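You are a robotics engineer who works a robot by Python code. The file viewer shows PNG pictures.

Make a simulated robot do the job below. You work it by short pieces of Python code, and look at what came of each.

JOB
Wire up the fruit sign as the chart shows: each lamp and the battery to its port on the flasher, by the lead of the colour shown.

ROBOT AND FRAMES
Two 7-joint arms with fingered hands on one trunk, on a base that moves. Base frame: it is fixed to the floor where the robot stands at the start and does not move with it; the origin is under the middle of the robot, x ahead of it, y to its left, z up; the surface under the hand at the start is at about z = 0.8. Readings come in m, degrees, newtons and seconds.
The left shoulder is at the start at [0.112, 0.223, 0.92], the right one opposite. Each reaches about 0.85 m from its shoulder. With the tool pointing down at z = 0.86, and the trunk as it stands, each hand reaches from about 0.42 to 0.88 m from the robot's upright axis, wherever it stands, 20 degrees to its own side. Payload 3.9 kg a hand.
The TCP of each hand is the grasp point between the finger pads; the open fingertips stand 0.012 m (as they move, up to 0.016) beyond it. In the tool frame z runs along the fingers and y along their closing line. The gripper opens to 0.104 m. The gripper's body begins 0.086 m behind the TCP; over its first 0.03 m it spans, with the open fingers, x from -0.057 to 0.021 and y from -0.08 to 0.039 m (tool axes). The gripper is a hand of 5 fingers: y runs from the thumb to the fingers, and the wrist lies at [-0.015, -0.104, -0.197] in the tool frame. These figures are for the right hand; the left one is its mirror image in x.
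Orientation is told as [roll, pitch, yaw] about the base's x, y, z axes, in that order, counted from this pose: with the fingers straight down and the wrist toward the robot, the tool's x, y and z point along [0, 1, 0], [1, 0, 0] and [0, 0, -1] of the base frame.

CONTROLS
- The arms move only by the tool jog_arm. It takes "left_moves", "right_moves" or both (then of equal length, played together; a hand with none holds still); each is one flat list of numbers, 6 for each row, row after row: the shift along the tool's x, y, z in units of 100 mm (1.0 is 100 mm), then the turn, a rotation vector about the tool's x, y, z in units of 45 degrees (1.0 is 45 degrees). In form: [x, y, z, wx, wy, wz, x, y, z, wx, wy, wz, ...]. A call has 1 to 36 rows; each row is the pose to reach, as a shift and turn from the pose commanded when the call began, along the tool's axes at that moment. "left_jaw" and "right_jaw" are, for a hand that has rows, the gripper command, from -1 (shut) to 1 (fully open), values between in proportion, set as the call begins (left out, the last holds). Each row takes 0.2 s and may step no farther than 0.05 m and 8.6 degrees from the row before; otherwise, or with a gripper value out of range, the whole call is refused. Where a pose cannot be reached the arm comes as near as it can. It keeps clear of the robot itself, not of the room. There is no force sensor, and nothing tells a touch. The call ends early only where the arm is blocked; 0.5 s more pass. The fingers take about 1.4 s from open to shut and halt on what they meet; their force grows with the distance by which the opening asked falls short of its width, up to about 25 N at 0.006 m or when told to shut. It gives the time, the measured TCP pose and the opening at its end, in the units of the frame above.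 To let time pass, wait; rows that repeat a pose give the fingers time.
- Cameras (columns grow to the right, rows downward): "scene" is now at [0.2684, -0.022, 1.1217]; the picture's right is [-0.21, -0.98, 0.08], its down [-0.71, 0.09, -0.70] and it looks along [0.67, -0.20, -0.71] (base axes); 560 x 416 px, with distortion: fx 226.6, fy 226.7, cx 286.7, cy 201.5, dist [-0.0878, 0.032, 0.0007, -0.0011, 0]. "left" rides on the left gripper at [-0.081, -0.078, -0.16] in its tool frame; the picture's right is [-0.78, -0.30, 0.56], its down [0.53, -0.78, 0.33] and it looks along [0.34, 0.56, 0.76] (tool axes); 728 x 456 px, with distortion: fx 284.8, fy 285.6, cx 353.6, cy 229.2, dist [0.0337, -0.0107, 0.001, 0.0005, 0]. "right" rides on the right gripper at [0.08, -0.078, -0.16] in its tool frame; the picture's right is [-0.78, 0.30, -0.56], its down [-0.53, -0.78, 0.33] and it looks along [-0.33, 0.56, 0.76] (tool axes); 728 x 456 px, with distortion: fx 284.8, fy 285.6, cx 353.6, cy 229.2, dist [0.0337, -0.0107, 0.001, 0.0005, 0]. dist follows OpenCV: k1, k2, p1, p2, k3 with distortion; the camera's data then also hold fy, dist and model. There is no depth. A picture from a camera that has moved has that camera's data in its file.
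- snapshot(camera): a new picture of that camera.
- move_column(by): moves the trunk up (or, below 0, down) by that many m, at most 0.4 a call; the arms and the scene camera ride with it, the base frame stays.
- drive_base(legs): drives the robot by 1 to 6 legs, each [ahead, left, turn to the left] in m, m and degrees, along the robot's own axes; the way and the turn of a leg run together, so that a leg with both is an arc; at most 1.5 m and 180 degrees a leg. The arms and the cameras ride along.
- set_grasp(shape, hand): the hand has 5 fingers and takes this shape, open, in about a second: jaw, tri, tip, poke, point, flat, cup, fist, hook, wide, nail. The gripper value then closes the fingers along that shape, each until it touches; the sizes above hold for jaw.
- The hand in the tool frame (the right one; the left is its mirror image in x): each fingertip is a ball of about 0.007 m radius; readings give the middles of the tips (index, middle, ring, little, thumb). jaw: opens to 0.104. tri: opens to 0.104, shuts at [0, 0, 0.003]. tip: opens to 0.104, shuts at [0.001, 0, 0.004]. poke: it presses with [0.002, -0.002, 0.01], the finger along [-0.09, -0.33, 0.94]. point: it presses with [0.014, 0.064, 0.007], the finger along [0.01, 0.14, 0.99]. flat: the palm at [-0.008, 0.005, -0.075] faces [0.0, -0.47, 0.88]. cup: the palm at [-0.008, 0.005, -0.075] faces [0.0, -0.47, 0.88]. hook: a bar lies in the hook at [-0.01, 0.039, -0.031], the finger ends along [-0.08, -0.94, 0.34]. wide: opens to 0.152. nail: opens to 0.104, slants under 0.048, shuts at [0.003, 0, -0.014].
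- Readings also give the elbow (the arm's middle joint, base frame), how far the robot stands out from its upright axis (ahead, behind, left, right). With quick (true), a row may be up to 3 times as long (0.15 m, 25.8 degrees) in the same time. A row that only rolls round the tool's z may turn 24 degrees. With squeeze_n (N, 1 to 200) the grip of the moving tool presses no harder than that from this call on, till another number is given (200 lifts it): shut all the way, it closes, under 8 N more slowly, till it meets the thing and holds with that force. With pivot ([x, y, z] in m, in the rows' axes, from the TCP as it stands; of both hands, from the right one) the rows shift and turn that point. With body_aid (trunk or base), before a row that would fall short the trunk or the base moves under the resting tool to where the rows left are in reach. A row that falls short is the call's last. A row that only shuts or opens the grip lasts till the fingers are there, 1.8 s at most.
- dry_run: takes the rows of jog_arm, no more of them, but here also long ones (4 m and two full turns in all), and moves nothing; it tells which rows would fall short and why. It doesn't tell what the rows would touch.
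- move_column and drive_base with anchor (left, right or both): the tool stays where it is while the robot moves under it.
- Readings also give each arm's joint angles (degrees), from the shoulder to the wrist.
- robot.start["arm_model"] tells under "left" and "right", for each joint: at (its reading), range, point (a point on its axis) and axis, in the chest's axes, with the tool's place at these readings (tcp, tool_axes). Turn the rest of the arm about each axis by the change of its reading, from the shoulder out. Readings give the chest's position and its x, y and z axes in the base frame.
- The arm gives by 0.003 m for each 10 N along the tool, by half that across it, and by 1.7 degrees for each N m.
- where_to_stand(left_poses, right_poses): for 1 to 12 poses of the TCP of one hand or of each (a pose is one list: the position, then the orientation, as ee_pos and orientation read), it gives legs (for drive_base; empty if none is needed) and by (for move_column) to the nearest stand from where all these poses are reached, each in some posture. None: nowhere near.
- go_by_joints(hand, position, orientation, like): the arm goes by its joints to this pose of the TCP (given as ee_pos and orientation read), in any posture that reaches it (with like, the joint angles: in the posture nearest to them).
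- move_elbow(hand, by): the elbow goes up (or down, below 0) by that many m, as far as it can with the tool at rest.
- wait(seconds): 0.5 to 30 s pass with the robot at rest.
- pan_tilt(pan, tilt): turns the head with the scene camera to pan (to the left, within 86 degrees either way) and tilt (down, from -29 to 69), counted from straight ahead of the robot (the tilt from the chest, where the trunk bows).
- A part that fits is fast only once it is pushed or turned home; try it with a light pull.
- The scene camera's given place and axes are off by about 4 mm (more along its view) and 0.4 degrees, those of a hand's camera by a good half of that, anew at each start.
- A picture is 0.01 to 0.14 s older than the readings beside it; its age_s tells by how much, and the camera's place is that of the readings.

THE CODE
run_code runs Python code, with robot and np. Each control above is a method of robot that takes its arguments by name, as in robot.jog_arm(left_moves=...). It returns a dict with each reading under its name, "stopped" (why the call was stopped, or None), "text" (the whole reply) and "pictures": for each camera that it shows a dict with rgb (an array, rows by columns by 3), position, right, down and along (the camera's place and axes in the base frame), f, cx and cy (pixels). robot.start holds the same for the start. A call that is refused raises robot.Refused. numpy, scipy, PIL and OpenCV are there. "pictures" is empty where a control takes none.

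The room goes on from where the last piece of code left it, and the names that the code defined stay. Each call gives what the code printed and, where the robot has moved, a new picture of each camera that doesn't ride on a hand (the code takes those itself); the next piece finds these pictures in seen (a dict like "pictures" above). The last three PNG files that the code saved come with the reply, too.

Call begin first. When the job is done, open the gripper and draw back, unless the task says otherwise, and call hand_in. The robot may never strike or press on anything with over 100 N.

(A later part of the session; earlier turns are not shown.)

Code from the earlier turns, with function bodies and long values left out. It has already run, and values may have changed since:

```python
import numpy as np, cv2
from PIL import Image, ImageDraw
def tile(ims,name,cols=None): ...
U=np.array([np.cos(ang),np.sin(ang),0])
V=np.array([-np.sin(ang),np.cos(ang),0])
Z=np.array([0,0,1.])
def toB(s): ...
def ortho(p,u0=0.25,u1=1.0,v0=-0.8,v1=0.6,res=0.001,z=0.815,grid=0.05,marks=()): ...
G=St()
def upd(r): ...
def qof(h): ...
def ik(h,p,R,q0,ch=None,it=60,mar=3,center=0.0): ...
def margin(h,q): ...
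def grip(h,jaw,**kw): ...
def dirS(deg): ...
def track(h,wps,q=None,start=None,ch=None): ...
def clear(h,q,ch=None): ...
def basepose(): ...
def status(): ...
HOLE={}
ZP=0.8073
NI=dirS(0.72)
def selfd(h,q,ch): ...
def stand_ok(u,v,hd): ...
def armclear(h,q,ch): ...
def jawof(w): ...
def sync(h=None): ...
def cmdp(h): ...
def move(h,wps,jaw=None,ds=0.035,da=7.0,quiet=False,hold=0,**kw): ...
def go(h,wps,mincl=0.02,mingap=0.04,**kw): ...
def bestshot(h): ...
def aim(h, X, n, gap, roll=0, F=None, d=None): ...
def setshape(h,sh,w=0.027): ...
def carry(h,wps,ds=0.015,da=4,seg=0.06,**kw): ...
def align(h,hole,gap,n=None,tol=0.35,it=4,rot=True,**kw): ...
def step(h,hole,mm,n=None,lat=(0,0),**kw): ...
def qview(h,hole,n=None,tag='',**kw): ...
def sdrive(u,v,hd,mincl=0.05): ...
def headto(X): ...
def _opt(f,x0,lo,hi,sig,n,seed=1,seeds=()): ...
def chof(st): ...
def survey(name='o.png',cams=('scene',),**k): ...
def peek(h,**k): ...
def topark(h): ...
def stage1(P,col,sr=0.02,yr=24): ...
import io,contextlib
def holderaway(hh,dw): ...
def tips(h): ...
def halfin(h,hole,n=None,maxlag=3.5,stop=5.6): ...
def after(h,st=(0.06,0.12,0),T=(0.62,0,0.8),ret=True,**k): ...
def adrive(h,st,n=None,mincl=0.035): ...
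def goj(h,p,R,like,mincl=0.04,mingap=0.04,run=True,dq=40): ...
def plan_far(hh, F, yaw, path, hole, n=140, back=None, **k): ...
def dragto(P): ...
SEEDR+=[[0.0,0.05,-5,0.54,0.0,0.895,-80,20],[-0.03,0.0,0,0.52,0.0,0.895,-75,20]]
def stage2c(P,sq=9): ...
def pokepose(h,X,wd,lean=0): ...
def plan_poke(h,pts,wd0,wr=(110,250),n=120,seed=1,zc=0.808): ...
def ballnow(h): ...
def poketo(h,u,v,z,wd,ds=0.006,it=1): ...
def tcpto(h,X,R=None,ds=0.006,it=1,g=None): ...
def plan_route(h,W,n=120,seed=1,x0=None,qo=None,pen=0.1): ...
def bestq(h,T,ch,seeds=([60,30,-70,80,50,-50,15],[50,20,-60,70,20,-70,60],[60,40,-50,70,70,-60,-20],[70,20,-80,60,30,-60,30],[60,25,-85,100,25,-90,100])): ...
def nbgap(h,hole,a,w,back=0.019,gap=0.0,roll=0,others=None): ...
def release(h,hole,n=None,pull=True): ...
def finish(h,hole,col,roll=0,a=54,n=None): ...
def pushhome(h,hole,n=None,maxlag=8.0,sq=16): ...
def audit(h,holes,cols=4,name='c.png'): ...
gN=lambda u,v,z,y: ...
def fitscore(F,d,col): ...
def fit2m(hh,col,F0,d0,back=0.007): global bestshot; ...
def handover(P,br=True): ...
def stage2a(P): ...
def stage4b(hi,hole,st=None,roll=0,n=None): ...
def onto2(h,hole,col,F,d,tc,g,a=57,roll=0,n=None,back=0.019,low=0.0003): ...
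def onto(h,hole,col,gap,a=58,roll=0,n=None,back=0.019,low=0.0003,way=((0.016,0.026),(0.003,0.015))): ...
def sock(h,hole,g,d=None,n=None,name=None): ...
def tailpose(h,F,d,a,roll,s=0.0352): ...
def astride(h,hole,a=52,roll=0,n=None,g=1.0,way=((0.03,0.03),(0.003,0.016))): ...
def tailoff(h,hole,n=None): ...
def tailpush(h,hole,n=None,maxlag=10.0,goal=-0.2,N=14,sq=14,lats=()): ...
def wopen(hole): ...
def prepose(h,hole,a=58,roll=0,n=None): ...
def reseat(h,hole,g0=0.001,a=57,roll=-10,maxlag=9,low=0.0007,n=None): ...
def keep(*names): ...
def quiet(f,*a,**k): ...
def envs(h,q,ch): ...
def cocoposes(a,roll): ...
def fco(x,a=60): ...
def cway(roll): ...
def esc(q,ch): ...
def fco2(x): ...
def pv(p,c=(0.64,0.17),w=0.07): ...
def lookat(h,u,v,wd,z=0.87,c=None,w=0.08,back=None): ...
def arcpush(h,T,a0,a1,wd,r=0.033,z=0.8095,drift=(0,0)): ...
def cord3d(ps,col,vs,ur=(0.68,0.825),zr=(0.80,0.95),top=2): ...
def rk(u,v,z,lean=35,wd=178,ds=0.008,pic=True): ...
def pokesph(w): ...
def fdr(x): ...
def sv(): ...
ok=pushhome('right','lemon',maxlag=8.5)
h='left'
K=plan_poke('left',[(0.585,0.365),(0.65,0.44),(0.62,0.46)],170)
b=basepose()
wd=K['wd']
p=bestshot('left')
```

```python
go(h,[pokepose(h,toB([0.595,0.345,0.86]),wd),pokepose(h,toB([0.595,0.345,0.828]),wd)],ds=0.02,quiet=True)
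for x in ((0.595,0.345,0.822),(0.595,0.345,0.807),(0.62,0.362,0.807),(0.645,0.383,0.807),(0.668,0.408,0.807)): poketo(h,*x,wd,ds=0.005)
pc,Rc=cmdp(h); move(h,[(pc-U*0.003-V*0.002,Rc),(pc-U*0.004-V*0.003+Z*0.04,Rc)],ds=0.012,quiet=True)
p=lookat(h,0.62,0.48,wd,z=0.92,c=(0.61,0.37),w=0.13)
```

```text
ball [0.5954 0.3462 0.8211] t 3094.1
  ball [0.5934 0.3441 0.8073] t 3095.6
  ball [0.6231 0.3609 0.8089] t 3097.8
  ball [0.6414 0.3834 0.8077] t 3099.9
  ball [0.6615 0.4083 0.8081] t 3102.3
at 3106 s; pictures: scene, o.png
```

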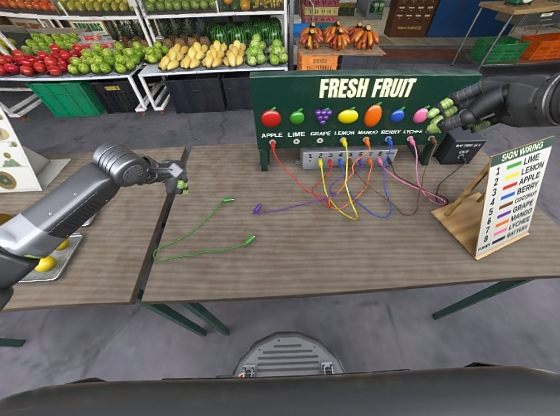

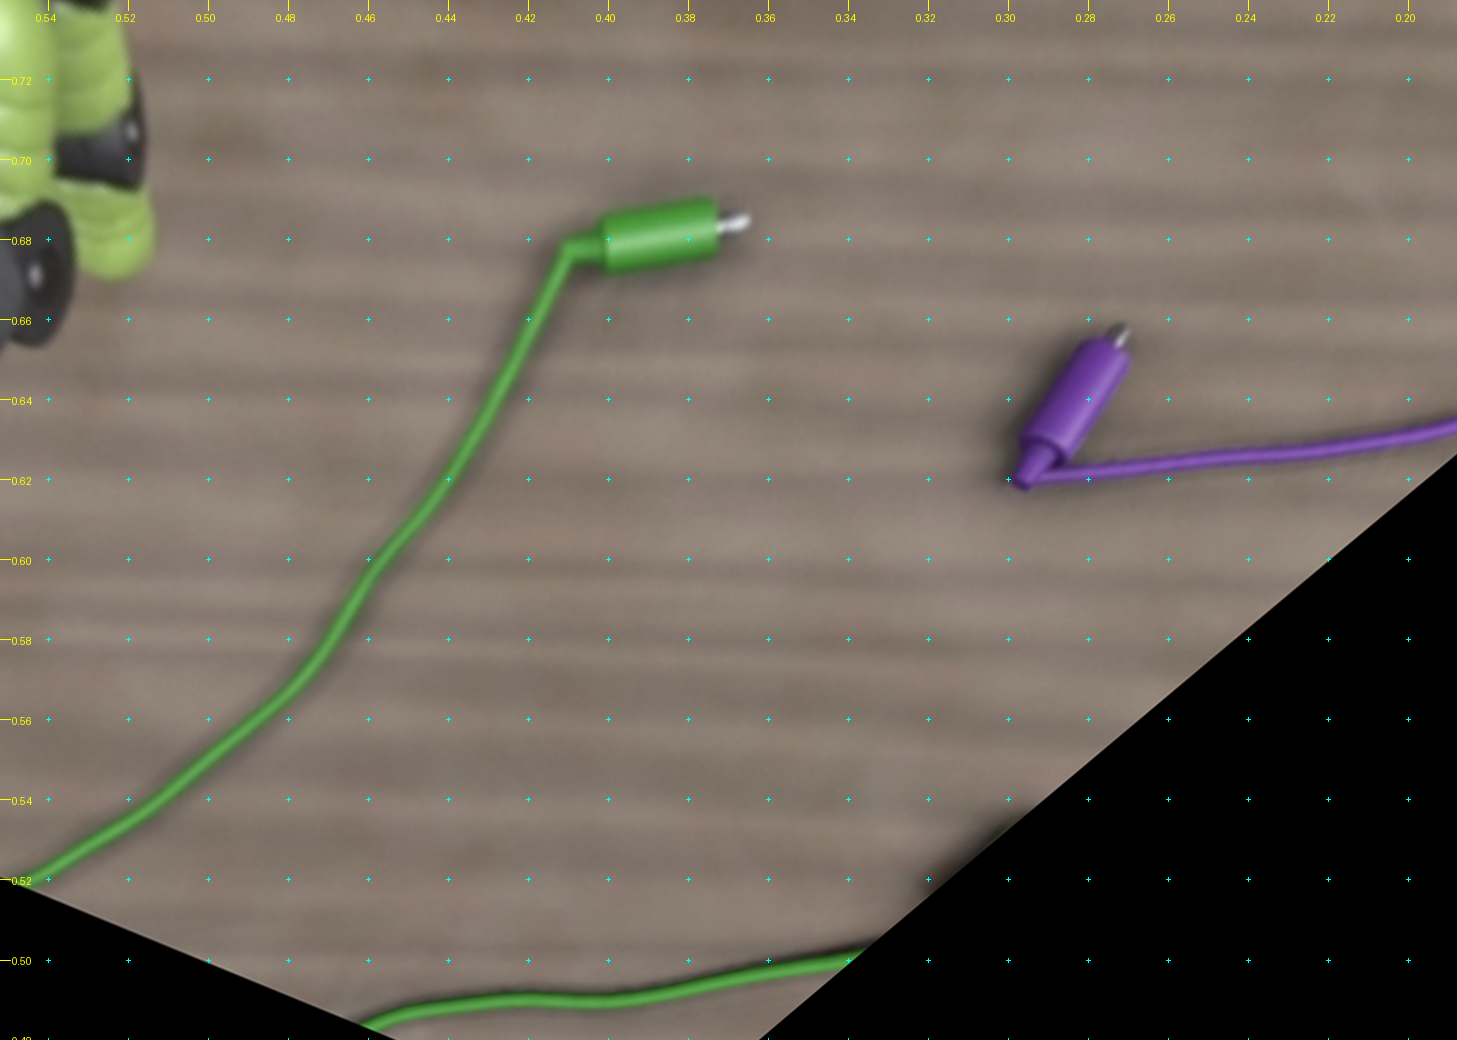

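```python
pc,Rc=cmdp(h); go(h,(pc+Z*0.05,Rc),quiet=True); setshape('left','tri',0.026); topark('left')
Fg=toB([0.532,0.291,ZP])
P=plan_far('right',Fg,-45,[(0.53,0.27,0.86,-55),(0.54,0.22,0.89,-64)],'p1',seeds=SEEDR+[[0.04,0.15,1,0.54,0.22,0.89,-62,20],[0.06,0.18,0,0.54,0.22,0.89,-62,20],[0.04,0.12,0,0.54,0.22,0.89,-62,20]],wyaw=0.012)
```

```text
reach left [ 53.  74. -16. 131.  73. -81.  92.] ((0.1731, 'table'), 0.437, 13) elbow off 0.041
    at [0.523 0.47  1.196] [ 52.  76. -17. 131.  74. -80.  92.] t 3112.4
handover stand [0.04 0.22 0.  ] at [0.54  0.22  0.885] yaw -64 hroll 20 score 0.97
     right [ 65.  24. -83.  96.  35. -63.  53.] (0.109, 'palm-table')
     right [ 60.  22. -85.  91.  31. -58.  53.] (0.059, 'palm-table')
     right [ 64.  24. -83.  95.  34. -62.  53.] (0.099, 'palm-table')
     right [ 74.  16. -82.  82.  60. -77.  40.] (0.13, 'palm-table')
     left [  5.  32. -45. 119. -61. -37. 123.] (0.091, 'flange-table')
     left [ 11.  22. -47. 105. -65. -33. 126.] (0.059, 'wrist-table')
carry: stand [ -0.024  -0.162 -27.31 ] roll 0 mid [0.658 0.14  0.915] -49 score 0.85
     left [ 32.  -1. -41.  87. -23. -55. 114.] (0.11, 'fore-table')
     left [-34.  62.  24.  97.  16. -18. 125.] (0.13, 'palm-table')
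     left [ 22.  24.   1.  79. -39. -70. 142.] (0.079, 'palm-table')
     left [ 40.  24.  -4.  48. -43. -57. 150.] (0.059, 'palm-table')
pick stand [0.04 0.22 0.  ] score 0.9 [ 64.  14. -88.  82.  43. -49.  33.]
    go [ 67.  15. -86.  87.  45. -53.  34.] 2.56 (0.233, 'palm-sign') [ 0.35 -0.07  1.06]
    go [ 66.  18. -84.  93.  39. -60.  46.] 2.73 (0.23, 'elbow-easel') [ 0.35 -0.08  1.06]
    go [ 74.  16. -82.  82.  60. -77.  40.] 2.55 (0.201, 'palm-sign') [ 0.37 -0.07  1.1 ]
at 3112 s; pictures: scene
```

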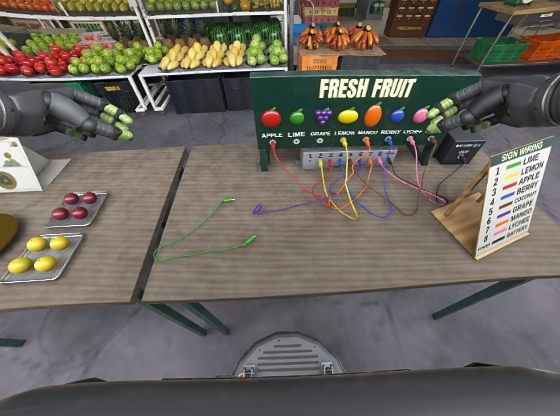

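```python
stage1(P,'green',0.012,16); keep('c.png'); status()
```

```text
sweep (0.205, 'right palm-easel')
base [0.046 0.217 0.2  ] t 3114.4
  reach right [ 61.  15. -69.  88.  48. -66.  22.] ((0.1103, 'table'), 0.192, 17) elbow off 0.057
    at [0.544 0.28  0.903] [ 61.  15. -68.  89.  47. -66.  22.] t 3124.3
right at [0.5423 0.2785 0.8437] err [-1.7 -1.2 -0.1] 0.2 q [ 57.  15. -71.  85.  44. -59.  21.] open 0.0264 t 3125.2
green coarse 0.81 F [0.5278 0.2924 0.8073] yaw -45.3 n 54 res 0.06
base [0.046 0.217 0.2  ] chest z 1.2069 gap 0.229
  left [0.4613 0.4937 1.1956] [ 52.  75. -17. 131.  74. -80.  92.] (0.276, 'palm-table') open 0.0283
  right [0.5423 0.2785 0.8437] [ 57.  15. -71.  85.  44. -59.  21.] (0.11, 'palm-table') open 0.0264
at 3125 s; pictures: scene, c.png
```

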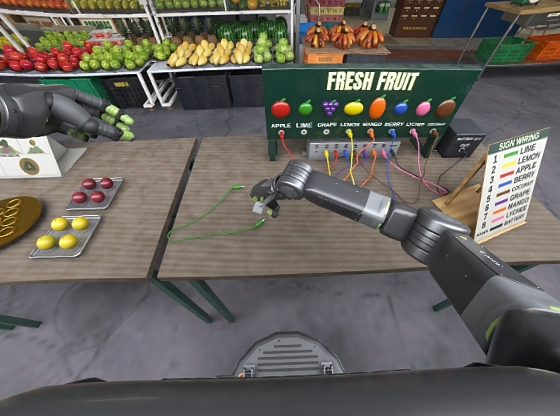

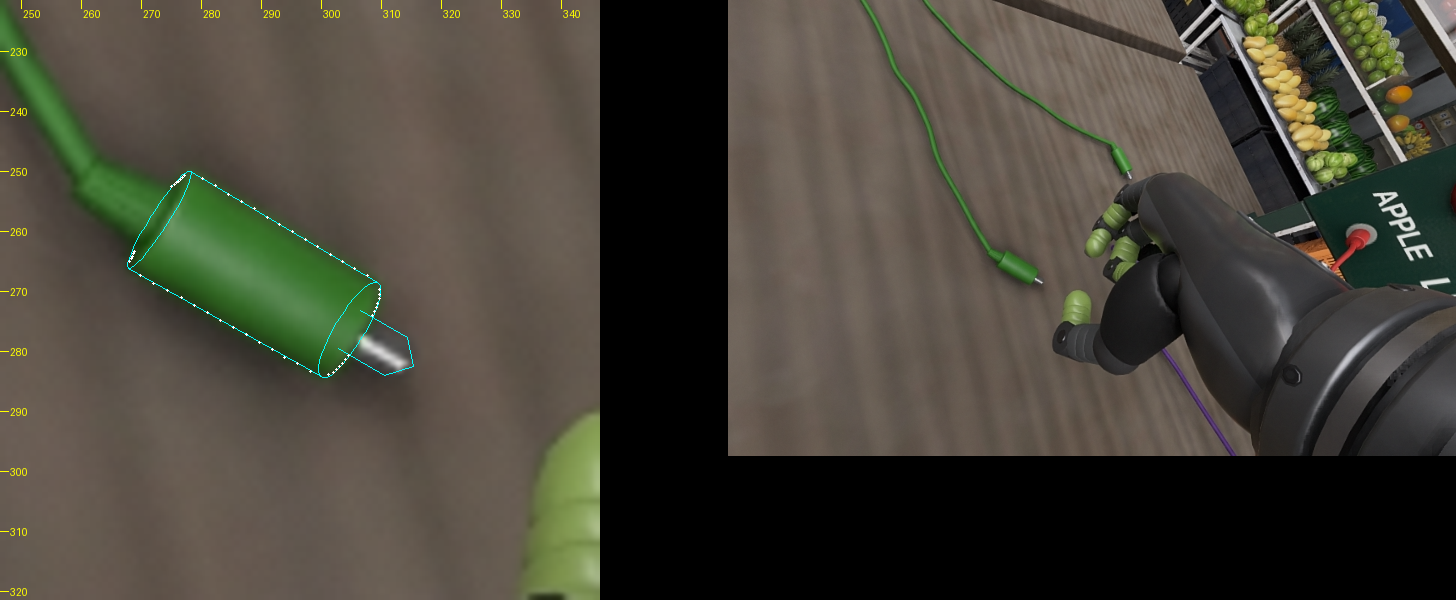

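```python
dragto(P); P['st']=P['st2']; handover(P); keep('c.png','pick.png'); status()
```

```text
near: F [0.5297 0.2917 0.8073] -45.3 res 0.06 n 53 off [0.8 1.3 1.6]
  closed: heights 0.3 0.5 open 0.0078 back 6.3 res 0.07 n 35
  inhand dx [-0.2  0.1  0.2] rot [-0.8  1.9] n 42 res 0.05 open 0.0077
  carry check {'q': array([ 54.9464,  13.1401, -71.72  ,  84.5379,  40.7684, -59.3062,  22.9106]), 'err': np.float64(0.0), 'mar': 36, 'cl': (0.099, 'palm-table'), 'gap': 0.225}
  inhand dx [-0.3 -0.1  0.4] rot [-0.6  2.1] n 42 res 0.1 open 0.0077
  t 3131.9 [ 55.  13. -72.  85.  40. -59.  23.]
  carry check {'q': array([ 53.6054,  15.2518, -69.876 ,  90.3771,  33.7674, -65.8362,  34.6377]), 'err': np.float64(0.0), 'mar': 37, 'cl': (0.104, 'palm-table'), 'gap': 0.216}
  inhand dx [-0.4 -0.2  0.5] rot [-0.7  2. ] n 42 res 0.13 open 0.0077
  t 3133.4 [ 54.  15. -70.  90.  34. -66.  35.]
  carry check {'q': array([ 62.2803,  12.6693, -67.3462,  79.7421,  50.1107, -84.4124,  33.0358]), 'err': np.float64(0.0), 'mar': 31, 'cl': (0.117, 'palm-table'), 'gap': 0.19}
  inhand dx [-0.4 -0.2  0.4] rot [-0.4  2.2] n 42 res 0.11 open 0.0077
  t 3135.3 [ 62.  13. -67.  80.  50. -85.  32.]
  inhand dx [-0.4 -0.2  0.4] rot [-0.4  2.1] n 42 res 0.11 open 0.0077
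  bring gap 30.1
  no straight way; by joints
  goj left [  8.  34. -46. 124. -50. -41. 115.] 0.0 {'cl': (0.131, 'flange-table'), 'tip': 0.123, 'gap': 0.024, 'self': np.float64(0.096)}
left gbj [0.4822 0.2813 0.9572] [ 17.  40. -58. 124. -52. -48. 124.] t 3139.4
  starts [([18.0, 28.3], np.float64(2.0)), ([18.0, 28.7], np.float64(2.0)), ([16.9, 28.9], np.float64(2.3)), ([17.6, 27.1], np.float64(1.7))]
  fit2m F [0.5384 0.2191 0.8839] yaw -61.1 pitch 2.0 [18.0, 28.7]
  gap 23.9
   near back 43.4 up -17.6 y -1.3 a 55.8 yaw 0.6 idx [-9.1 19.2  3.9] mid [ 9.2 20.   2.7] th [  0.6 -20.3   2.4] t 3141.8
  gap 6.2
  spread of estimates [0.3 0.4 0.3]
   fine back 18.7 up 1.3 y 0.3 a 56.1 yaw -0.3 idx [-9.1 19.2  3.9] mid [ 9.2 20.   2.7] th [  0.6 -20.3   2.4] t 3143.6
   fine back 18.8 up 0.5 y -0.5 a 56.0 yaw -0.2 idx [-9.1 19.2  3.9] mid [ 9.2 20.   2.7] th [  0.6 -20.3   2.4] t 3144.2
base [0.046 0.217 0.2  ] chest z 1.206 gap -0.046
  left [0.5277 0.2379 0.8853] [ 17.  26. -59. 102. -68. -45. 137.] (0.054, 'wrist-table') open 0.0283
  right [0.5359 0.2194 0.8703] [ 62.  12. -67.  80.  49. -85.  33.] (0.129, 'palm-table') open 0.0088
at 3144 s; pictures: scene, pick.png, c.png
```

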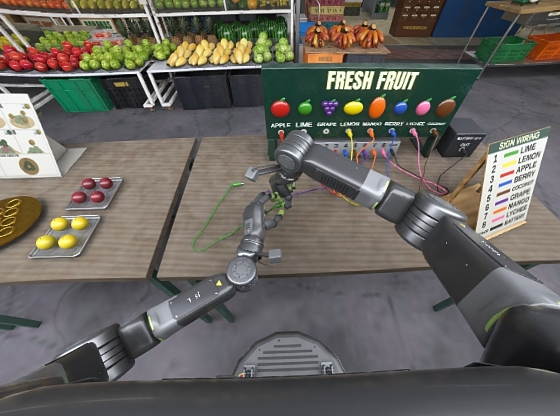

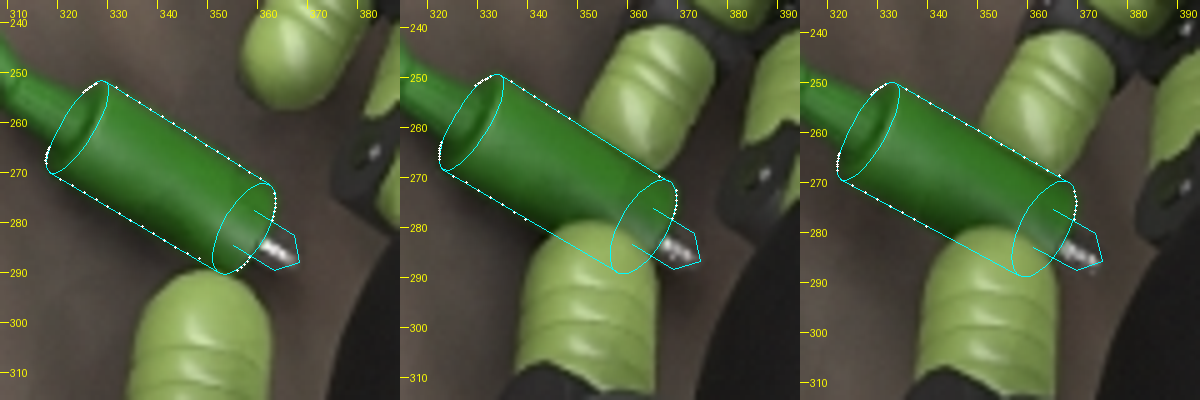

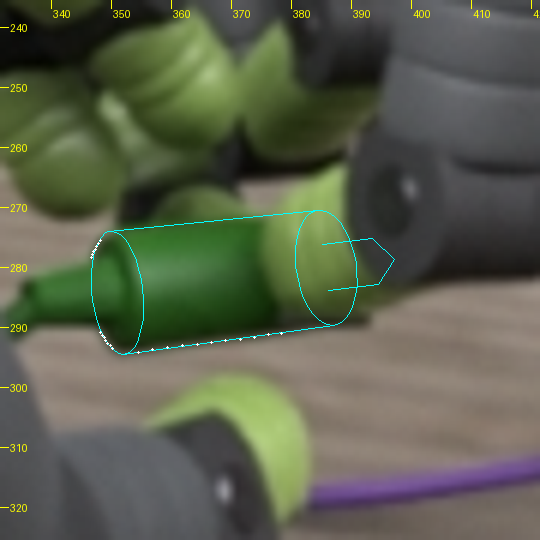

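```python
stage2c(P); holderaway('right',P['dw']); peek('left').save('r.png'); keep('r.png'); print(G.held['left']['a']); status()
h='left'; X1=HOLE['p1']
def pway(roll): return [aim(h,X1+Z*z,NI,g,roll) for g,z in ((0.075,0.07),(0.04,0.03),(0.028,0),(0,0))]
def fp1(x):
    if not stand_ok(*x[:3]): return None
    st1=np.array(basepose()); ch=chof(st1); mid=aim(h,toB([0.62,0.17,0.93]),dirS(-30),0,x[3]*0.5)
    Q,w,mm=track(h,[mid],qof(h),cmdp(h),ch); q=Q[-1]; QQ=[q]; s=9
    f=lambda q,ch:min(margin(h,q)/15,(q[3]-25)/30,abs(q[5])/30,selfd(h,q,ch)/0.04,armclear(h,q,ch)/0.05,clear(h,q,ch)[0]/0.05)
    for t in (0.33,0.66,1):
        ch=chof(st1+(x[:3]-st1)*t); q,e=ik(h,*mid,q,ch,it=20,mar=0); s=min(s,f(q,ch),clear('right',qof('right'),ch)[0]/0.1)
    QQ.append(q); p=mid
    for w_ in pway(x[3]):
        Q,w,mm=track(h,[w_],q,p,ch)
        if w>0.002: return -1-w,None
        s=min([s]+[f(y,ch) for y in Q[::2]+[Q[-1]]]); q=Q[-1]; QQ.append(q); p=w_
    return min(s,1.1)-0.2*np.hypot(*(x[:2]-st1[:2]))-0.002*abs(x[2])-0.004*abs(x[3]-4),QQ
sc,x,r=_opt(fp1,[0.10,-0.05,0,4],[-0.1,-0.25,-30,0],[0.26,0.3,30,10],[0.025,0.04,6,3],70,seeds=[[0.12,0.05,-5,4],[0.12,0.1,-10,4]])
print(round(sc,2),x.round(3))
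for q in r: print('   ',q.round(0),envs(h,q,chof(x[:3])))
```

```text
closed idx [-9.2  8.1  3.7] mid [ 9.2 10.6  6. ] th [  0.6 -13.6   3. ] t 3146.2
  closed idx [-7.7 10.3  2.8] mid [8.4 9.7 3.7] th [  0.  -13.    3.4] t 3150.1
   free back 18.5 up 1.1 y 1.3 a 61.0 yaw -1.0 idx [-9.2  9.9  3.7] mid [8.4 9.7 3.7] th [ -0.4 -11.6   2.5] t 3154.1
   free back 18.5 up 0.7 y 0.9 a 61.8 yaw 0.3 idx [-8.  10.2  3. ] mid [8.4 9.7 3.7] th [  1.4 -11.9   3.4] t 3154.8
  inhand dx [ 0.2 -0.4 -0.3] rot [0.9 1.5] n 37 res 0.06 open 0.0087
   more back 18.3 up 1.0 y 1.0 a 61.8 yaw -0.8 idx [-8.  10.2  3. ] mid [8.4 9.7 3.7] th [  1.4 -11.9   3.4] t 3155.4
   more back 18.7 up 0.6 y 1.0 a 62.3 yaw 1.5 idx [-8.  10.2  3. ] mid [8.4 9.7 3.7] th [  0.1 -11.9   3.1] t 3155.9
  inhand dx [ 0.3 -0.3 -0.2] rot [1.  2.4] n 37 res 0.06 open 0.0071
  reach right [ 51.  72. -14. 130.  72. -82.  91.] ((0.1768, 'sign'), 0.174, 14) elbow off 0.05
    at [ 0.468 -0.052  1.195] [ 53.  73. -17. 130.  72. -81.  92.] t 3162.3
  inhand dx [ 0.2  0.1 -0.1] rot [1.6 3.8] n 38 res 0.07 open 0.0068
61.73572211670913
base [0.046 0.217 0.2  ] chest z 1.2045 gap 0.34
  left [0.5288 0.2353 0.8835] [ 17.  26. -59. 102. -68. -45. 137.] (0.052, 'wrist-table') open 0.0068
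  right [ 0.4681 -0.052   1.1954] [ 53.  73. -17. 130.  72. -81.  92.] (0.236, 'palm-easel') open 0.0274
0.96 [  0.07   -0.175 -12.5     0.   ]
    [ 24.  -4. -45.  96. -43. -72. 127.] {'table': (0.08, 'elbow'), 'easel': (0.001, 'palm')}
    [-30.  55.  15. 120.  -6. -40. 141.] {}
    [ 24.  26. -21.  95. -33. -80. 142.] {'table': (0.085, 'elbow')}
    [ 28.  24. -23.  81. -35. -72. 148.] {'table': (0.055, 'palm')}
    [ 30.  22. -24.  73. -37. -68. 152.] {'table': (0.025, 'palm'), 'sign': (0.084, 'palm')}
    [ 35.  20. -24.  65. -38. -64. 153.] {'table': (0.025, 'palm'), 'sign': (0.056, 'palm')}
at 3162 s; pictures: scene, r.png
```

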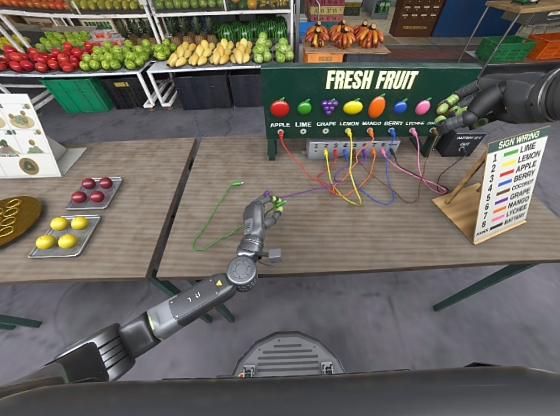

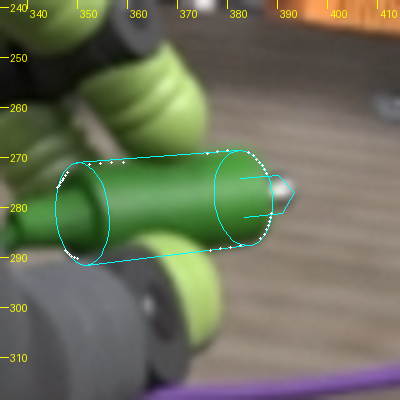

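```python
for st in ([0.10,-0.10,0,3],[0.10,-0.05,-8,3],[0.10,0.0,-15,3],[0.08,-0.10,-12,3],[0.10,0.05,-25,3]):
    r=fp1(np.array(st,float)); print(st,None if r is None else round(r[0],2))
    if r and r[1]:
        for q in r[1][1:]: print('    ',q.round(0),round(margin(h,q)),clear(h,q,chof(st[:3])),round(armclear(h,q,chof(st[:3])),3),round(selfd(h,q,chof(st[:3])),3))
```

```text
[0.1, -0.1, 0, 3] 0.79
     [  1.  43. -16. 123. -11. -53. 127.] 21 (0.138, 'flange-table') 0.147 0.179
     [ 30.   3. -29.  85. -49. -78. 137.] 26 (0.075, 'elbow-table') 0.075 0.053
     [ 34.   1. -30.  70. -51. -71. 145.] 24 (0.077, 'elbow-table') 0.077 0.059
     [ 36.   0. -30.  61. -53. -67. 152.] 20 (0.051, 'flange-table') 0.071 0.061
     [ 42.  -2. -30.  51. -53. -64. 155.] 17 (0.051, 'flange-table') 0.075 0.074
[0.1, -0.05, -8, 3] 0.9
     [ -7.  41. -14. 129. -20. -61. 132.] 15 (0.138, 'flange-table') 0.144 0.153
     [ 28.   4. -29.  88. -52. -85. 139.] 27 (0.061, 'elbow-table') 0.061 0.054
     [ 32.   3. -29.  74. -52. -78. 147.] 25 (0.065, 'elbow-table') 0.065 0.059
     [ 33.   2. -29.  66. -53. -75. 153.] 19 (0.051, 'flange-table') 0.068 0.06
     [ 39.   1. -29.  57. -53. -71. 155.] 17 (0.051, 'flange-table') 0.073 0.071
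[0.1, 0.0, -15, 3] 0.63
     [-10.  38. -14. 133. -27. -68. 135.] 11 (0.136, 'fore-table') 0.136 0.125
     [ 27.   4. -27.  89. -55. -90. 141.] 25 (0.052, 'elbow-table') 0.052 0.051
     [ 31.   3. -27.  76. -54. -84. 148.] 24 (0.058, 'elbow-table') 0.058 0.057
     [ 32.   3. -27.  67. -55. -80. 154.] 18 (0.051, 'flange-table') 0.062 0.059
     [ 37.   2. -27.  59. -54. -77. 156.] 16 (0.051, 'flange-table') 0.072 0.069
[0.08, -0.1, -12, 3] 0.93
     [-18.  49.  -0. 127. -15. -53. 138.] 17 (0.138, 'flange-table') 0.154 0.198
     [ 26.  15. -25.  92. -44. -84. 140.] 31 (0.066, 'elbow-table') 0.066 0.089
     [ 30.  13. -25.  78. -45. -77. 147.] 25 (0.067, 'elbow-table') 0.067 0.089
     [ 32.  12. -26.  70. -47. -73. 152.] 20 (0.051, 'flange-table') 0.069 0.088
     [ 37.  11. -26.  61. -47. -70. 154.] 18 (0.051, 'flange-table') 0.072 0.094
[0.1, 0.05, -25, 3] 0.35
     [-15.  36. -14. 137. -35. -77. 139.] 7 (0.126, 'elbow-table') 0.126 0.103
     [ 25.   6. -24.  92. -57. -97. 142.] 18 (0.044, 'elbow-table') 0.044 0.056
     [ 28.   6. -23.  79. -55. -90. 150.] 22 (0.052, 'elbow-table') 0.052 0.061
     [ 29.   6. -23.  71. -55. -86. 155.] 17 (0.051, 'flange-table') 0.055 0.062
     [ 34.   6. -22.  64. -54. -83. 156.] 16 (0.051, 'flange-table') 0.068 0.072
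at 3162 s; pictures: none, as the robot has not moved
```

```python
h='left'; RL=3
carry(h,[aim(h,toB([0.63,0.17,0.935]),dirS(-35),0,RL*0.5)],seg=0.07)
adrive(h,(0.085,-0.12,-9),mincl=0.04); peek(h)
carry(h,pway(RL)[:1],seg=0.07)
r=upd(robot.move_elbow(hand=h,by=0.03)); sync(); print(r['stopped'],qof(h).round(0)); peek(h)
headto(toB([0.68,0.18,0.82])); survey(u0=0.42,u1=0.92,v0=-0.2,v1=0.6,res=0.0007); Image.fromarray(bestshot(h)['rgb']).save('l.png'); keep('o.png','l.png'); status()
```

```text
carry check {'q': array([ 27.2822,  -0.6274, -45.6152,  93.4114, -35.2126, -67.0792, 125.5212]), 'err': np.float64(0.0), 'mar': 22, 'cl': (0.068, 'wrist-table'), 'gap': 0.197}
  inhand dx [ 0.2  0.  -0.1] rot [1.8 3.9] n 38 res 0.05 open 0.007
  inhand dx [-0.2 -0.3 -0.2] rot [1.4 2.2] n 38 res 0.06 open 0.0073
  t 3166.9 [ 27.  -0. -46.  94. -36. -67. 126.]
  base [ 0.05   0.131 -2.   ] [ 21.  13. -39. 107. -28. -66. 123.] pred [ 22.  13. -39. 110. -29. -68. 123.] (0.212, 'palm-sign') tcp [0.611 0.182 0.935] 
  base [ 0.071  0.043 -4.3  ] [ 14.  28. -31. 117. -20. -63. 124.] pred [ 14.  28. -31. 118. -21. -64. 124.] (0.211, 'palm-sign') tcp [0.612 0.179 0.935] 
  base [ 0.073 -0.031 -6.7  ] [  4.  41. -20. 120. -13. -55. 128.] pred [  4.  42. -19. 123. -13. -56. 129.] (0.211, 'palm-sign') tcp [0.612 0.183 0.935] 
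  base [ 0.084 -0.119 -8.7  ] [-14.  54.  -2. 120.  -7. -43. 135.] pred [-16.  55.  -1. 122.  -9. -43. 138.] (0.212, 'palm-sign') tcp [0.612 0.184 0.936] 
  inhand dx [-0.  -0.  -0.2] rot [4.6 2. ] n 37 res 0.07 open 0.0085
  carry check {'q': array([ 25.6306,  11.328 , -23.8483,  85.9248, -48.6762, -78.4586, 143.2684]), 'err': np.float64(0.0), 'mar': 28, 'cl': (0.078, 'elbow-table'), 'gap': 0.409}
  inhand dx [-0.1  0.  -0.2] rot [5.4 2.3] n 38 res 0.07 open 0.0085
  inhand dx [-0.1  0.  -0.2] rot [5.7 2.3] n 38 res 0.07 open 0.0085
  inhand dx [-0.1  0.1 -0.2] rot [5.3 2.1] n 38 res 0.07 open 0.0085
  t 3181.8 [ 25.  10. -22.  87. -49. -78. 142.]
None [ 31.  21. -38.  87. -38. -87. 151.]
  inhand dx [-0.1  0.  -0.2] rot [5.5 2.3] n 38 res 0.08 open 0.0085
base [ 0.084 -0.119 -8.7  ] chest z 1.2074 gap 0.409
  left [0.7315 0.0864 0.9172] [ 31.  21. -38.  87. -38. -87. 151.] (0.09, 'elbow-table') open 0.0086
  right [ 0.4607 -0.4534  1.1947] [ 53.  73. -17. 130.  72. -81.  92.] (0.209, 'palm-easel') open 0.0274
at 3184 s; pictures: scene, o.png, l.png
```

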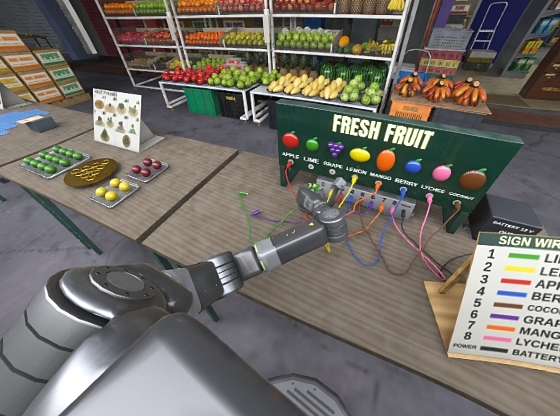

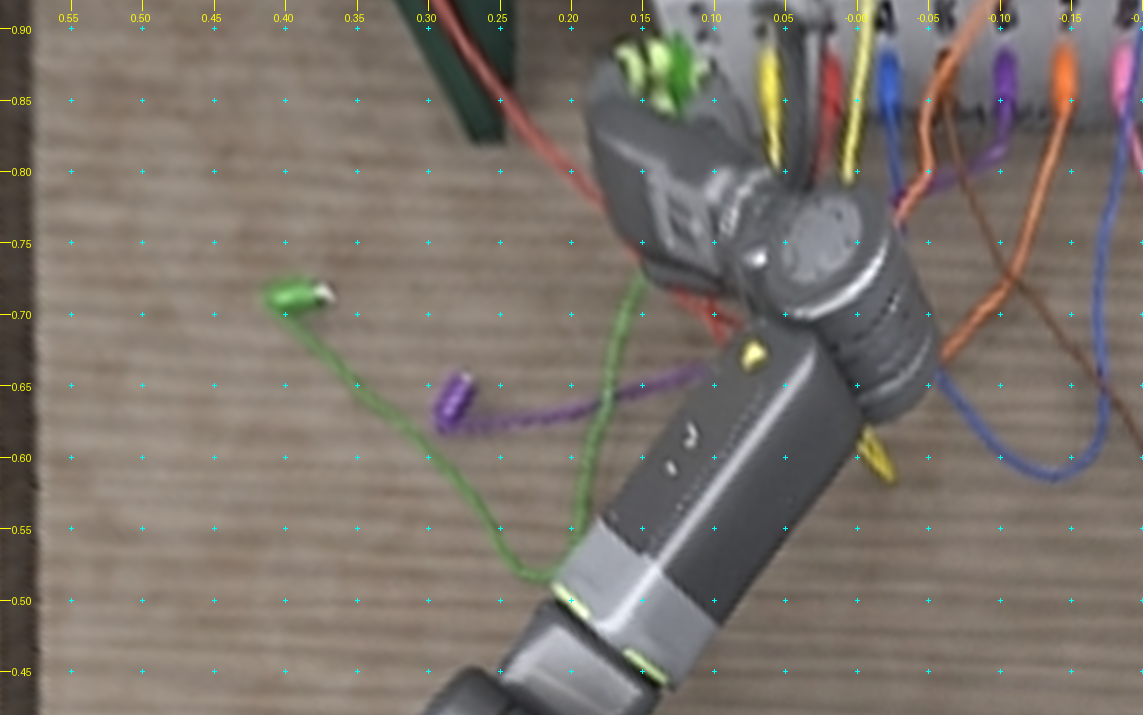

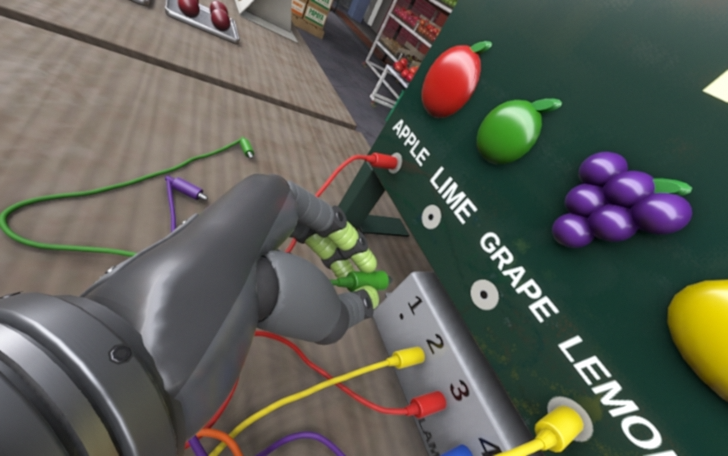

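```python
W=pway(RL)
carry(h,W[1:3],seg=0.06)
align(h,'p1',0.019,NI,it=1); e=align(h,'p1',0.013,NI,it=3,tol=0.45)
G.sims=[]; qview(h,'p1',NI,tag='aligned'); tile([G.sims[-1],Image.fromarray(bestshot(h)['rgb'])],'c.png'); keep('c.png'); print(qof(h).round(0),clear(h,qof(h)),tips(h))
```

```text
carry check {'q': array([ 35.8747,  15.3137, -39.9185,  62.0991, -42.0736, -73.2943, 164.4134]), 'err': np.float64(0.0001), 'mar': 8, 'cl': (0.042, 'flange-table'), 'gap': 0.423}
  inhand dx [ 0.4  0.4 -0. ] rot [5.6 2.6] n 38 res 0.07 open 0.0067
  inhand dx [0.6 0.4 0. ] rot [7.3 1.6] n 37 res 0.08 open 0.0061
  t 3187.3 [ 35.  16. -40.  63. -42. -74. 164.]
  pnp ['apple*', 'lime', 'grape', 'p1'] shift [-0.3  0.2  0.3] rot [-0.05  0.01  0.02] res 0.07
  inhand dx [0.6 0.4 0. ] rot [7.2 1.5] n 37 res 0.09 open 0.0061
  tip-hole (in,left,up) [-18.87  -0.21  -1.96] face gap 28.66 dir [-1.  -2.2] lag [-1.3 -0.1 -1.1]
  pnp ['apple*', 'lime', 'grape', 'p1'] shift [ 0.1 -0.3  0.2] rot [-0.02  0.07 -0.04] res 0.1
  inhand dx [0.6 0.5 0. ] rot [7.6 1.6] n 37 res 0.07 open 0.006
  tip-hole (in,left,up) [-10.05  -0.37  -0.99] face gap 19.85 dir [ 0.2 -0.1] lag [-2.2 -0.6 -2.1]
  pnp ['apple*', 'lime', 'grape', 'p1'] shift [ 0.2 -0.2  0.5] rot [-0.06  0.04 -0.03] res 0.08
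  inhand dx [0.6 0.5 0. ] rot [7.8 1.7] n 37 res 0.06 open 0.006
  tip-hole (in,left,up) [-9.83 -0.25 -0.68] face gap 19.63 dir [ 0.2 -0.3] lag [-2.  -0.5 -1.6]
  pnp ['apple*', 'lime', 'grape', 'p1'] shift [0.8 0.4 0.5] rot [-0.09 -0.04 -0.04] res 0.07
  inhand dx [0.7 0.5 0. ] rot [8.  1.6] n 37 res 0.07 open 0.006
  tip-hole (in,left,up) [-3.42 -0.03 -0.1 ] face gap 13.22 dir [ 0.2 -0.4] lag [-2.2 -0.5 -1.7]
   aligned gap 13.3 tip [ 0.1 -0.1] dir [ 0.1 -0.4] lag [-2.2 -0.4 -1.7] slip [0.6 0.5 0. ] [8.  1.4] holes 3 n 37 open 0.006
[ 38.  13. -40.  56. -45. -72. 169.] (0.038, 'flange-table') idx [-8.8  9.8  3.7] mid [ 7.9 10.   3.8] th [ -1.1 -10.7   2.9] t 3190.5
at 3191 s; pictures: scene, c.png
```

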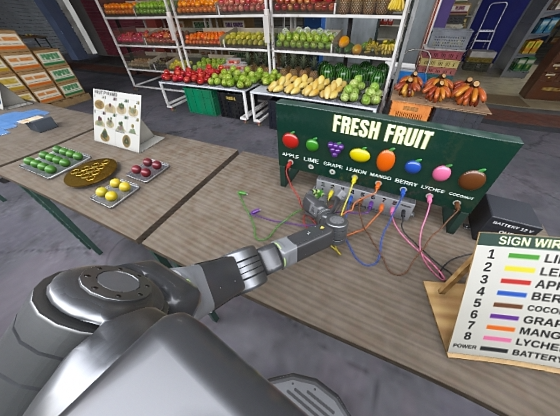

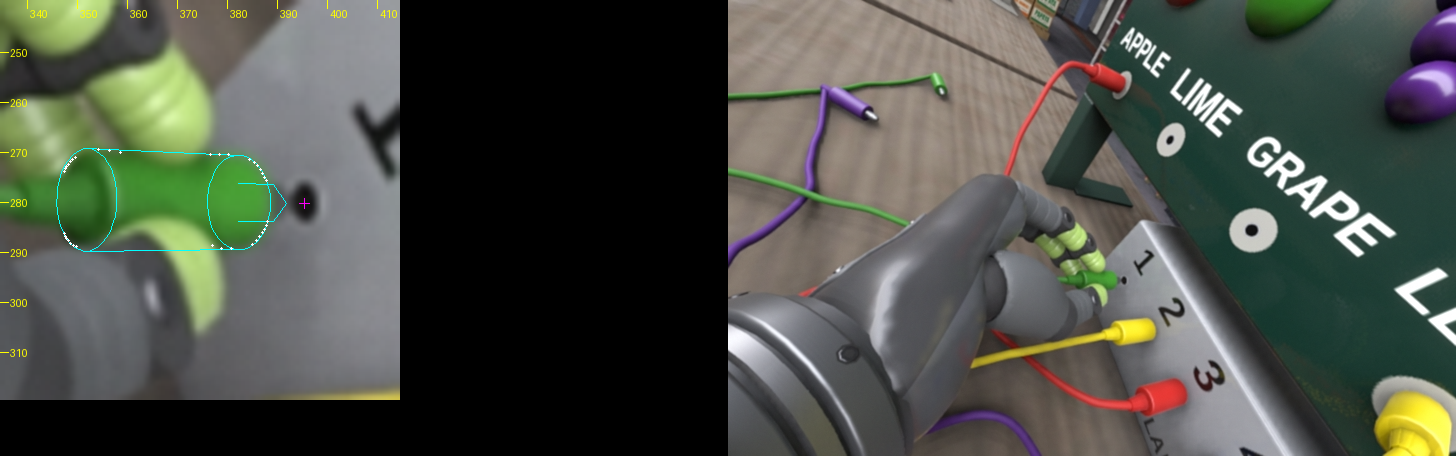

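```python
r=upd(robot.move_elbow(hand=h,by=-0.03)); sync(); print(r['stopped'],qof(h).round(0),clear(h,qof(h)))
with contextlib.redirect_stdout(io.StringIO()): e=align(h,'p1',0.013,NI,it=3,tol=0.45)
print(e,qof(h).round(0))
ok=halfin(h,'p1'); print(ok,qof(h).round(0)); keep('c.png')
```

```text
None [ 32.   0. -10.  56. -69. -58. 159.] (0.038, 'flange-table')
0.1756721141175708 [ 32.   0. -11.  56. -69. -58. 159.]
   start gap 13.4 tip [-0.1 -0.3] dir [ 0.3 -1. ] lag [0.7 0.2 0.5] slip [0.7 0.5 0. ] [8.7 1.6] holes 3 n 36 open 0.006
   +1.2 gap 11.1 tip [-0.   0.4] dir [ 0.3 -0.8] lag [1.9 0.2 1. ] slip [0.7 0.5 0. ] [8.5 1.5] holes 4 n 37 open 0.006
   +1.2 gap 10.3 tip [-0.   0.1] dir [ 0.1 -0.8] lag [1.5 0.2 0.8] slip [0.7 0.5 0. ] [8.4 1.4] holes 3 n 36 open 0.006
   +1.2 gap 9.5 tip [-0.3  0.5] dir [-0.8  0.6] lag [1.1 0.5 0.5] slip [0.7 0.5 0.1] [6.9 0.6] holes 4 n 38 open 0.006
   +1.2 gap 9.5 tip [-0.3  0.5] dir [-0.8  0.3] lag [-0.2  0.4  0.6] slip [0.7 0.5 0.1] [7.3 0.6] holes 4 n 38 open 0.006
   +1.2 gap 8.2 tip [-0.4  0.5] dir [-0.8  0.6] lag [0.1 0.3 0.5] slip [0.5 0.5 0.1] [6.9 0.6] holes 3 n 38 open 0.006
   +1.2 gap 7.5 tip [-0.4  0.5] dir [-1.1 -0.1] lag [-0.3  0.5  0.9] slip [0.5 0.5 0.1] [7.7 0.2] holes 3 n 37 open 0.006
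   +1.5 gap 6.8 tip [-0.3  0.6] dir [-1.2  1.5] lag [-0.9  0.7  0.1] slip [0.3 0.5 0.1] [6.1 0.1] holes 3 n 38 open 0.006
   +1.5 gap 6.3 tip [-0.3  0.6] dir [-1.6  1.9] lag [-1.8  0.9 -0.1] slip [0.2 0.4 0.1] [ 5.7 -0.2] holes 3 n 38 open 0.006
   +1.5 gap 5.6 tip [-0.2  0.5] dir [-2.9  2.1] lag [-2.3  1.6 -0.2] slip [-0.1  0.4  0.1] [ 5.4 -1.6] holes 3 n 37 open 0.006
   +1.5 gap 5.3 tip [-0.4  0.7] dir [-3.4  2. ] lag [-3.   1.8  0.1] slip [-0.6  0.3  0. ] [ 5.5 -2. ] holes 3 n 38 open 0.006
True [ 34.   0. -11.  52. -69. -58. 161.]
at 3203 s; pictures: scene, c.png
```

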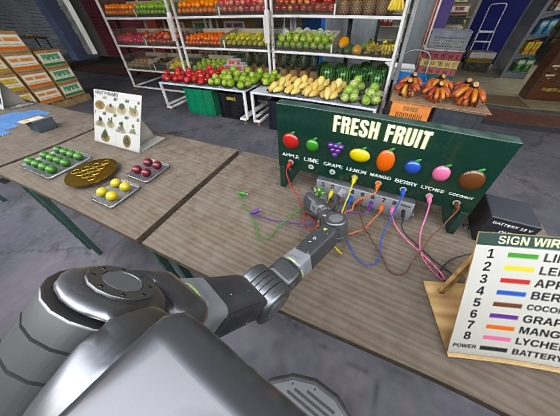

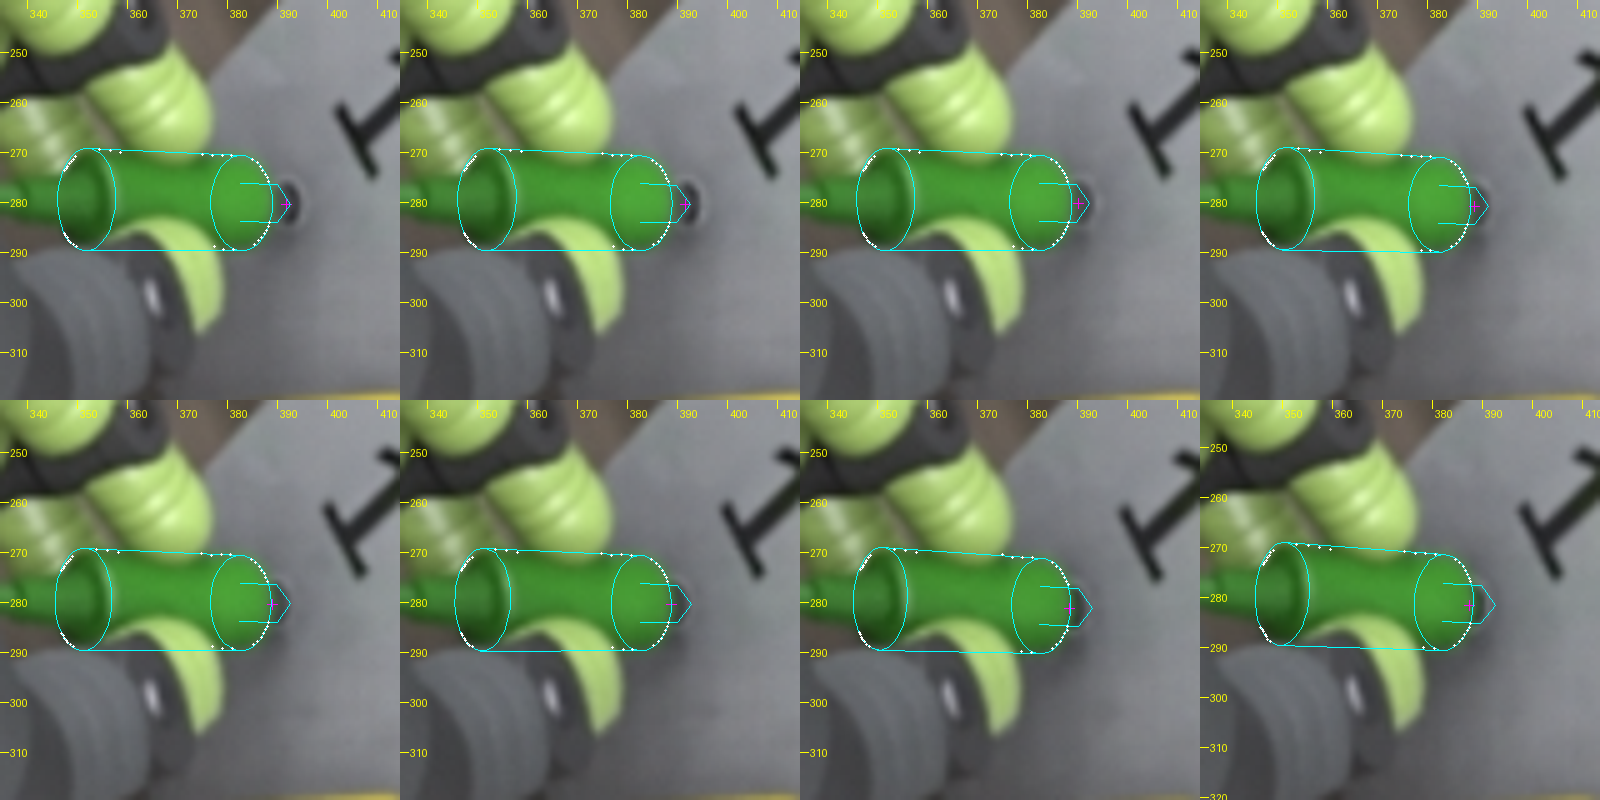

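```python
L=step(h,'p1',-3.0,NI,(-1.0,0.3)); grip(h,jawof(0.0185)); G.held.pop(h,None)
onto(h,'p1','green',0.005,a=60,roll=4,low=0.001,way=())
ok=pushhome(h,'p1',maxlag=9); print(ok,tips(h),qof(h).round(0)); keep('c.png')
```

```text
-3.0 gap 5.4 tip [-0.4  0.7] dir [-2.1  0.8] lag [-0.5  2.   0.3] slip [-0.2  0.4  0.1] [ 6.6 -0.8] holes 4 n 37 open 0.006
  in socket p1 gap 5.3 tilt(left,up) [-2.5  1.1] off [0.2 0.1] n 56 res 0.1 holes 4
  closed idx [-10.    8.5   4.9] mid [7.6 9.8 5. ] th [ -0.7 -12.8   4.1] t 3209.4
  in socket p1 gap 5.5 tilt(left,up) [0.4 0.4] off [0.1 0. ] n 26 res 0.06 holes 3
  a 60 open 0.0024
   start gap 5.4 tip [0.2 0. ] dir [0.6 0.5] lag [1.3 0.8 0.7] slip [ 0. -0. -0.] [-0.   0.3] holes 3 n 33 open 0.0024
   +1.5 gap 5.6 tip [0.3 0.1] dir [-0.1  0.8] lag [0.2 1.3 0.6] slip [-0.6 -0.1 -0. ] [-0.3 -0.5] holes 3 n 34 open 0.0019
   +1.5 gap 5.7 tip [0.1 0.2] dir [-0.1  0.9] lag [-1.2  1.2  0.7] slip [-0.7 -0.1 -0.1] [-0.5 -0.5] holes 3 n 34 open 0.0012
   +1.5 gap 5.8 tip [0.1 0.2] dir [-0.4  1. ] lag [-2.6  1.3  0.7] slip [-0.9 -0.1 -0.1] [-0.6 -0.7] holes 3 n 34 open 0.0012
   +1.5 gap 6.0 tip [0.1 0.3] dir [-0.5  1.1] lag [-4.1  1.4  0.7] slip [-1.2 -0.1 -0.1] [-0.7 -0.8] holes 3 n 34 open 0.0013
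   +1.5 gap 5.9 tip [0.1 0. ] dir [-0.7  0.7] lag [-5.3  1.5  0.6] slip [-1.4 -0.2 -0.1] [-0.4 -1. ] holes 3 n 34 open 0.0013
   +1.5 gap 5.6 tip [0.2 0.1] dir [-0.6  1.5] lag [-6.3  1.6  0.3] slip [-1.6 -0.2 -0.1] [-1.1 -1. ] holes 3 n 34 open 0.0013
   +1.5 gap 5.8 tip [ 0.1 -0. ] dir [-0.6  1. ] lag [-7.6  1.5  0.3] slip [-2.  -0.2 -0.1] [-0.7 -1. ] holes 3 n 34 open 0.0016
   +1.5 gap 5.8 tip [0. 0.] dir [-0.6  0.8] lag [-8.4  1.5  0.5] slip [-2.7 -0.4 -0.2] [-0.6 -1. ] holes 3 n 33 open 0.0016
  too much lag, slip or drift
  NOT home
False idx [-7.3  5.8  4.3] mid [ 8.4 10.2  4.6] th [  1.9 -12.2   2.6] t 3214.9 [ 36.  -0.  -8.  54. -62. -59. 146.]
at 3215 s; pictures: scene, c.png
```

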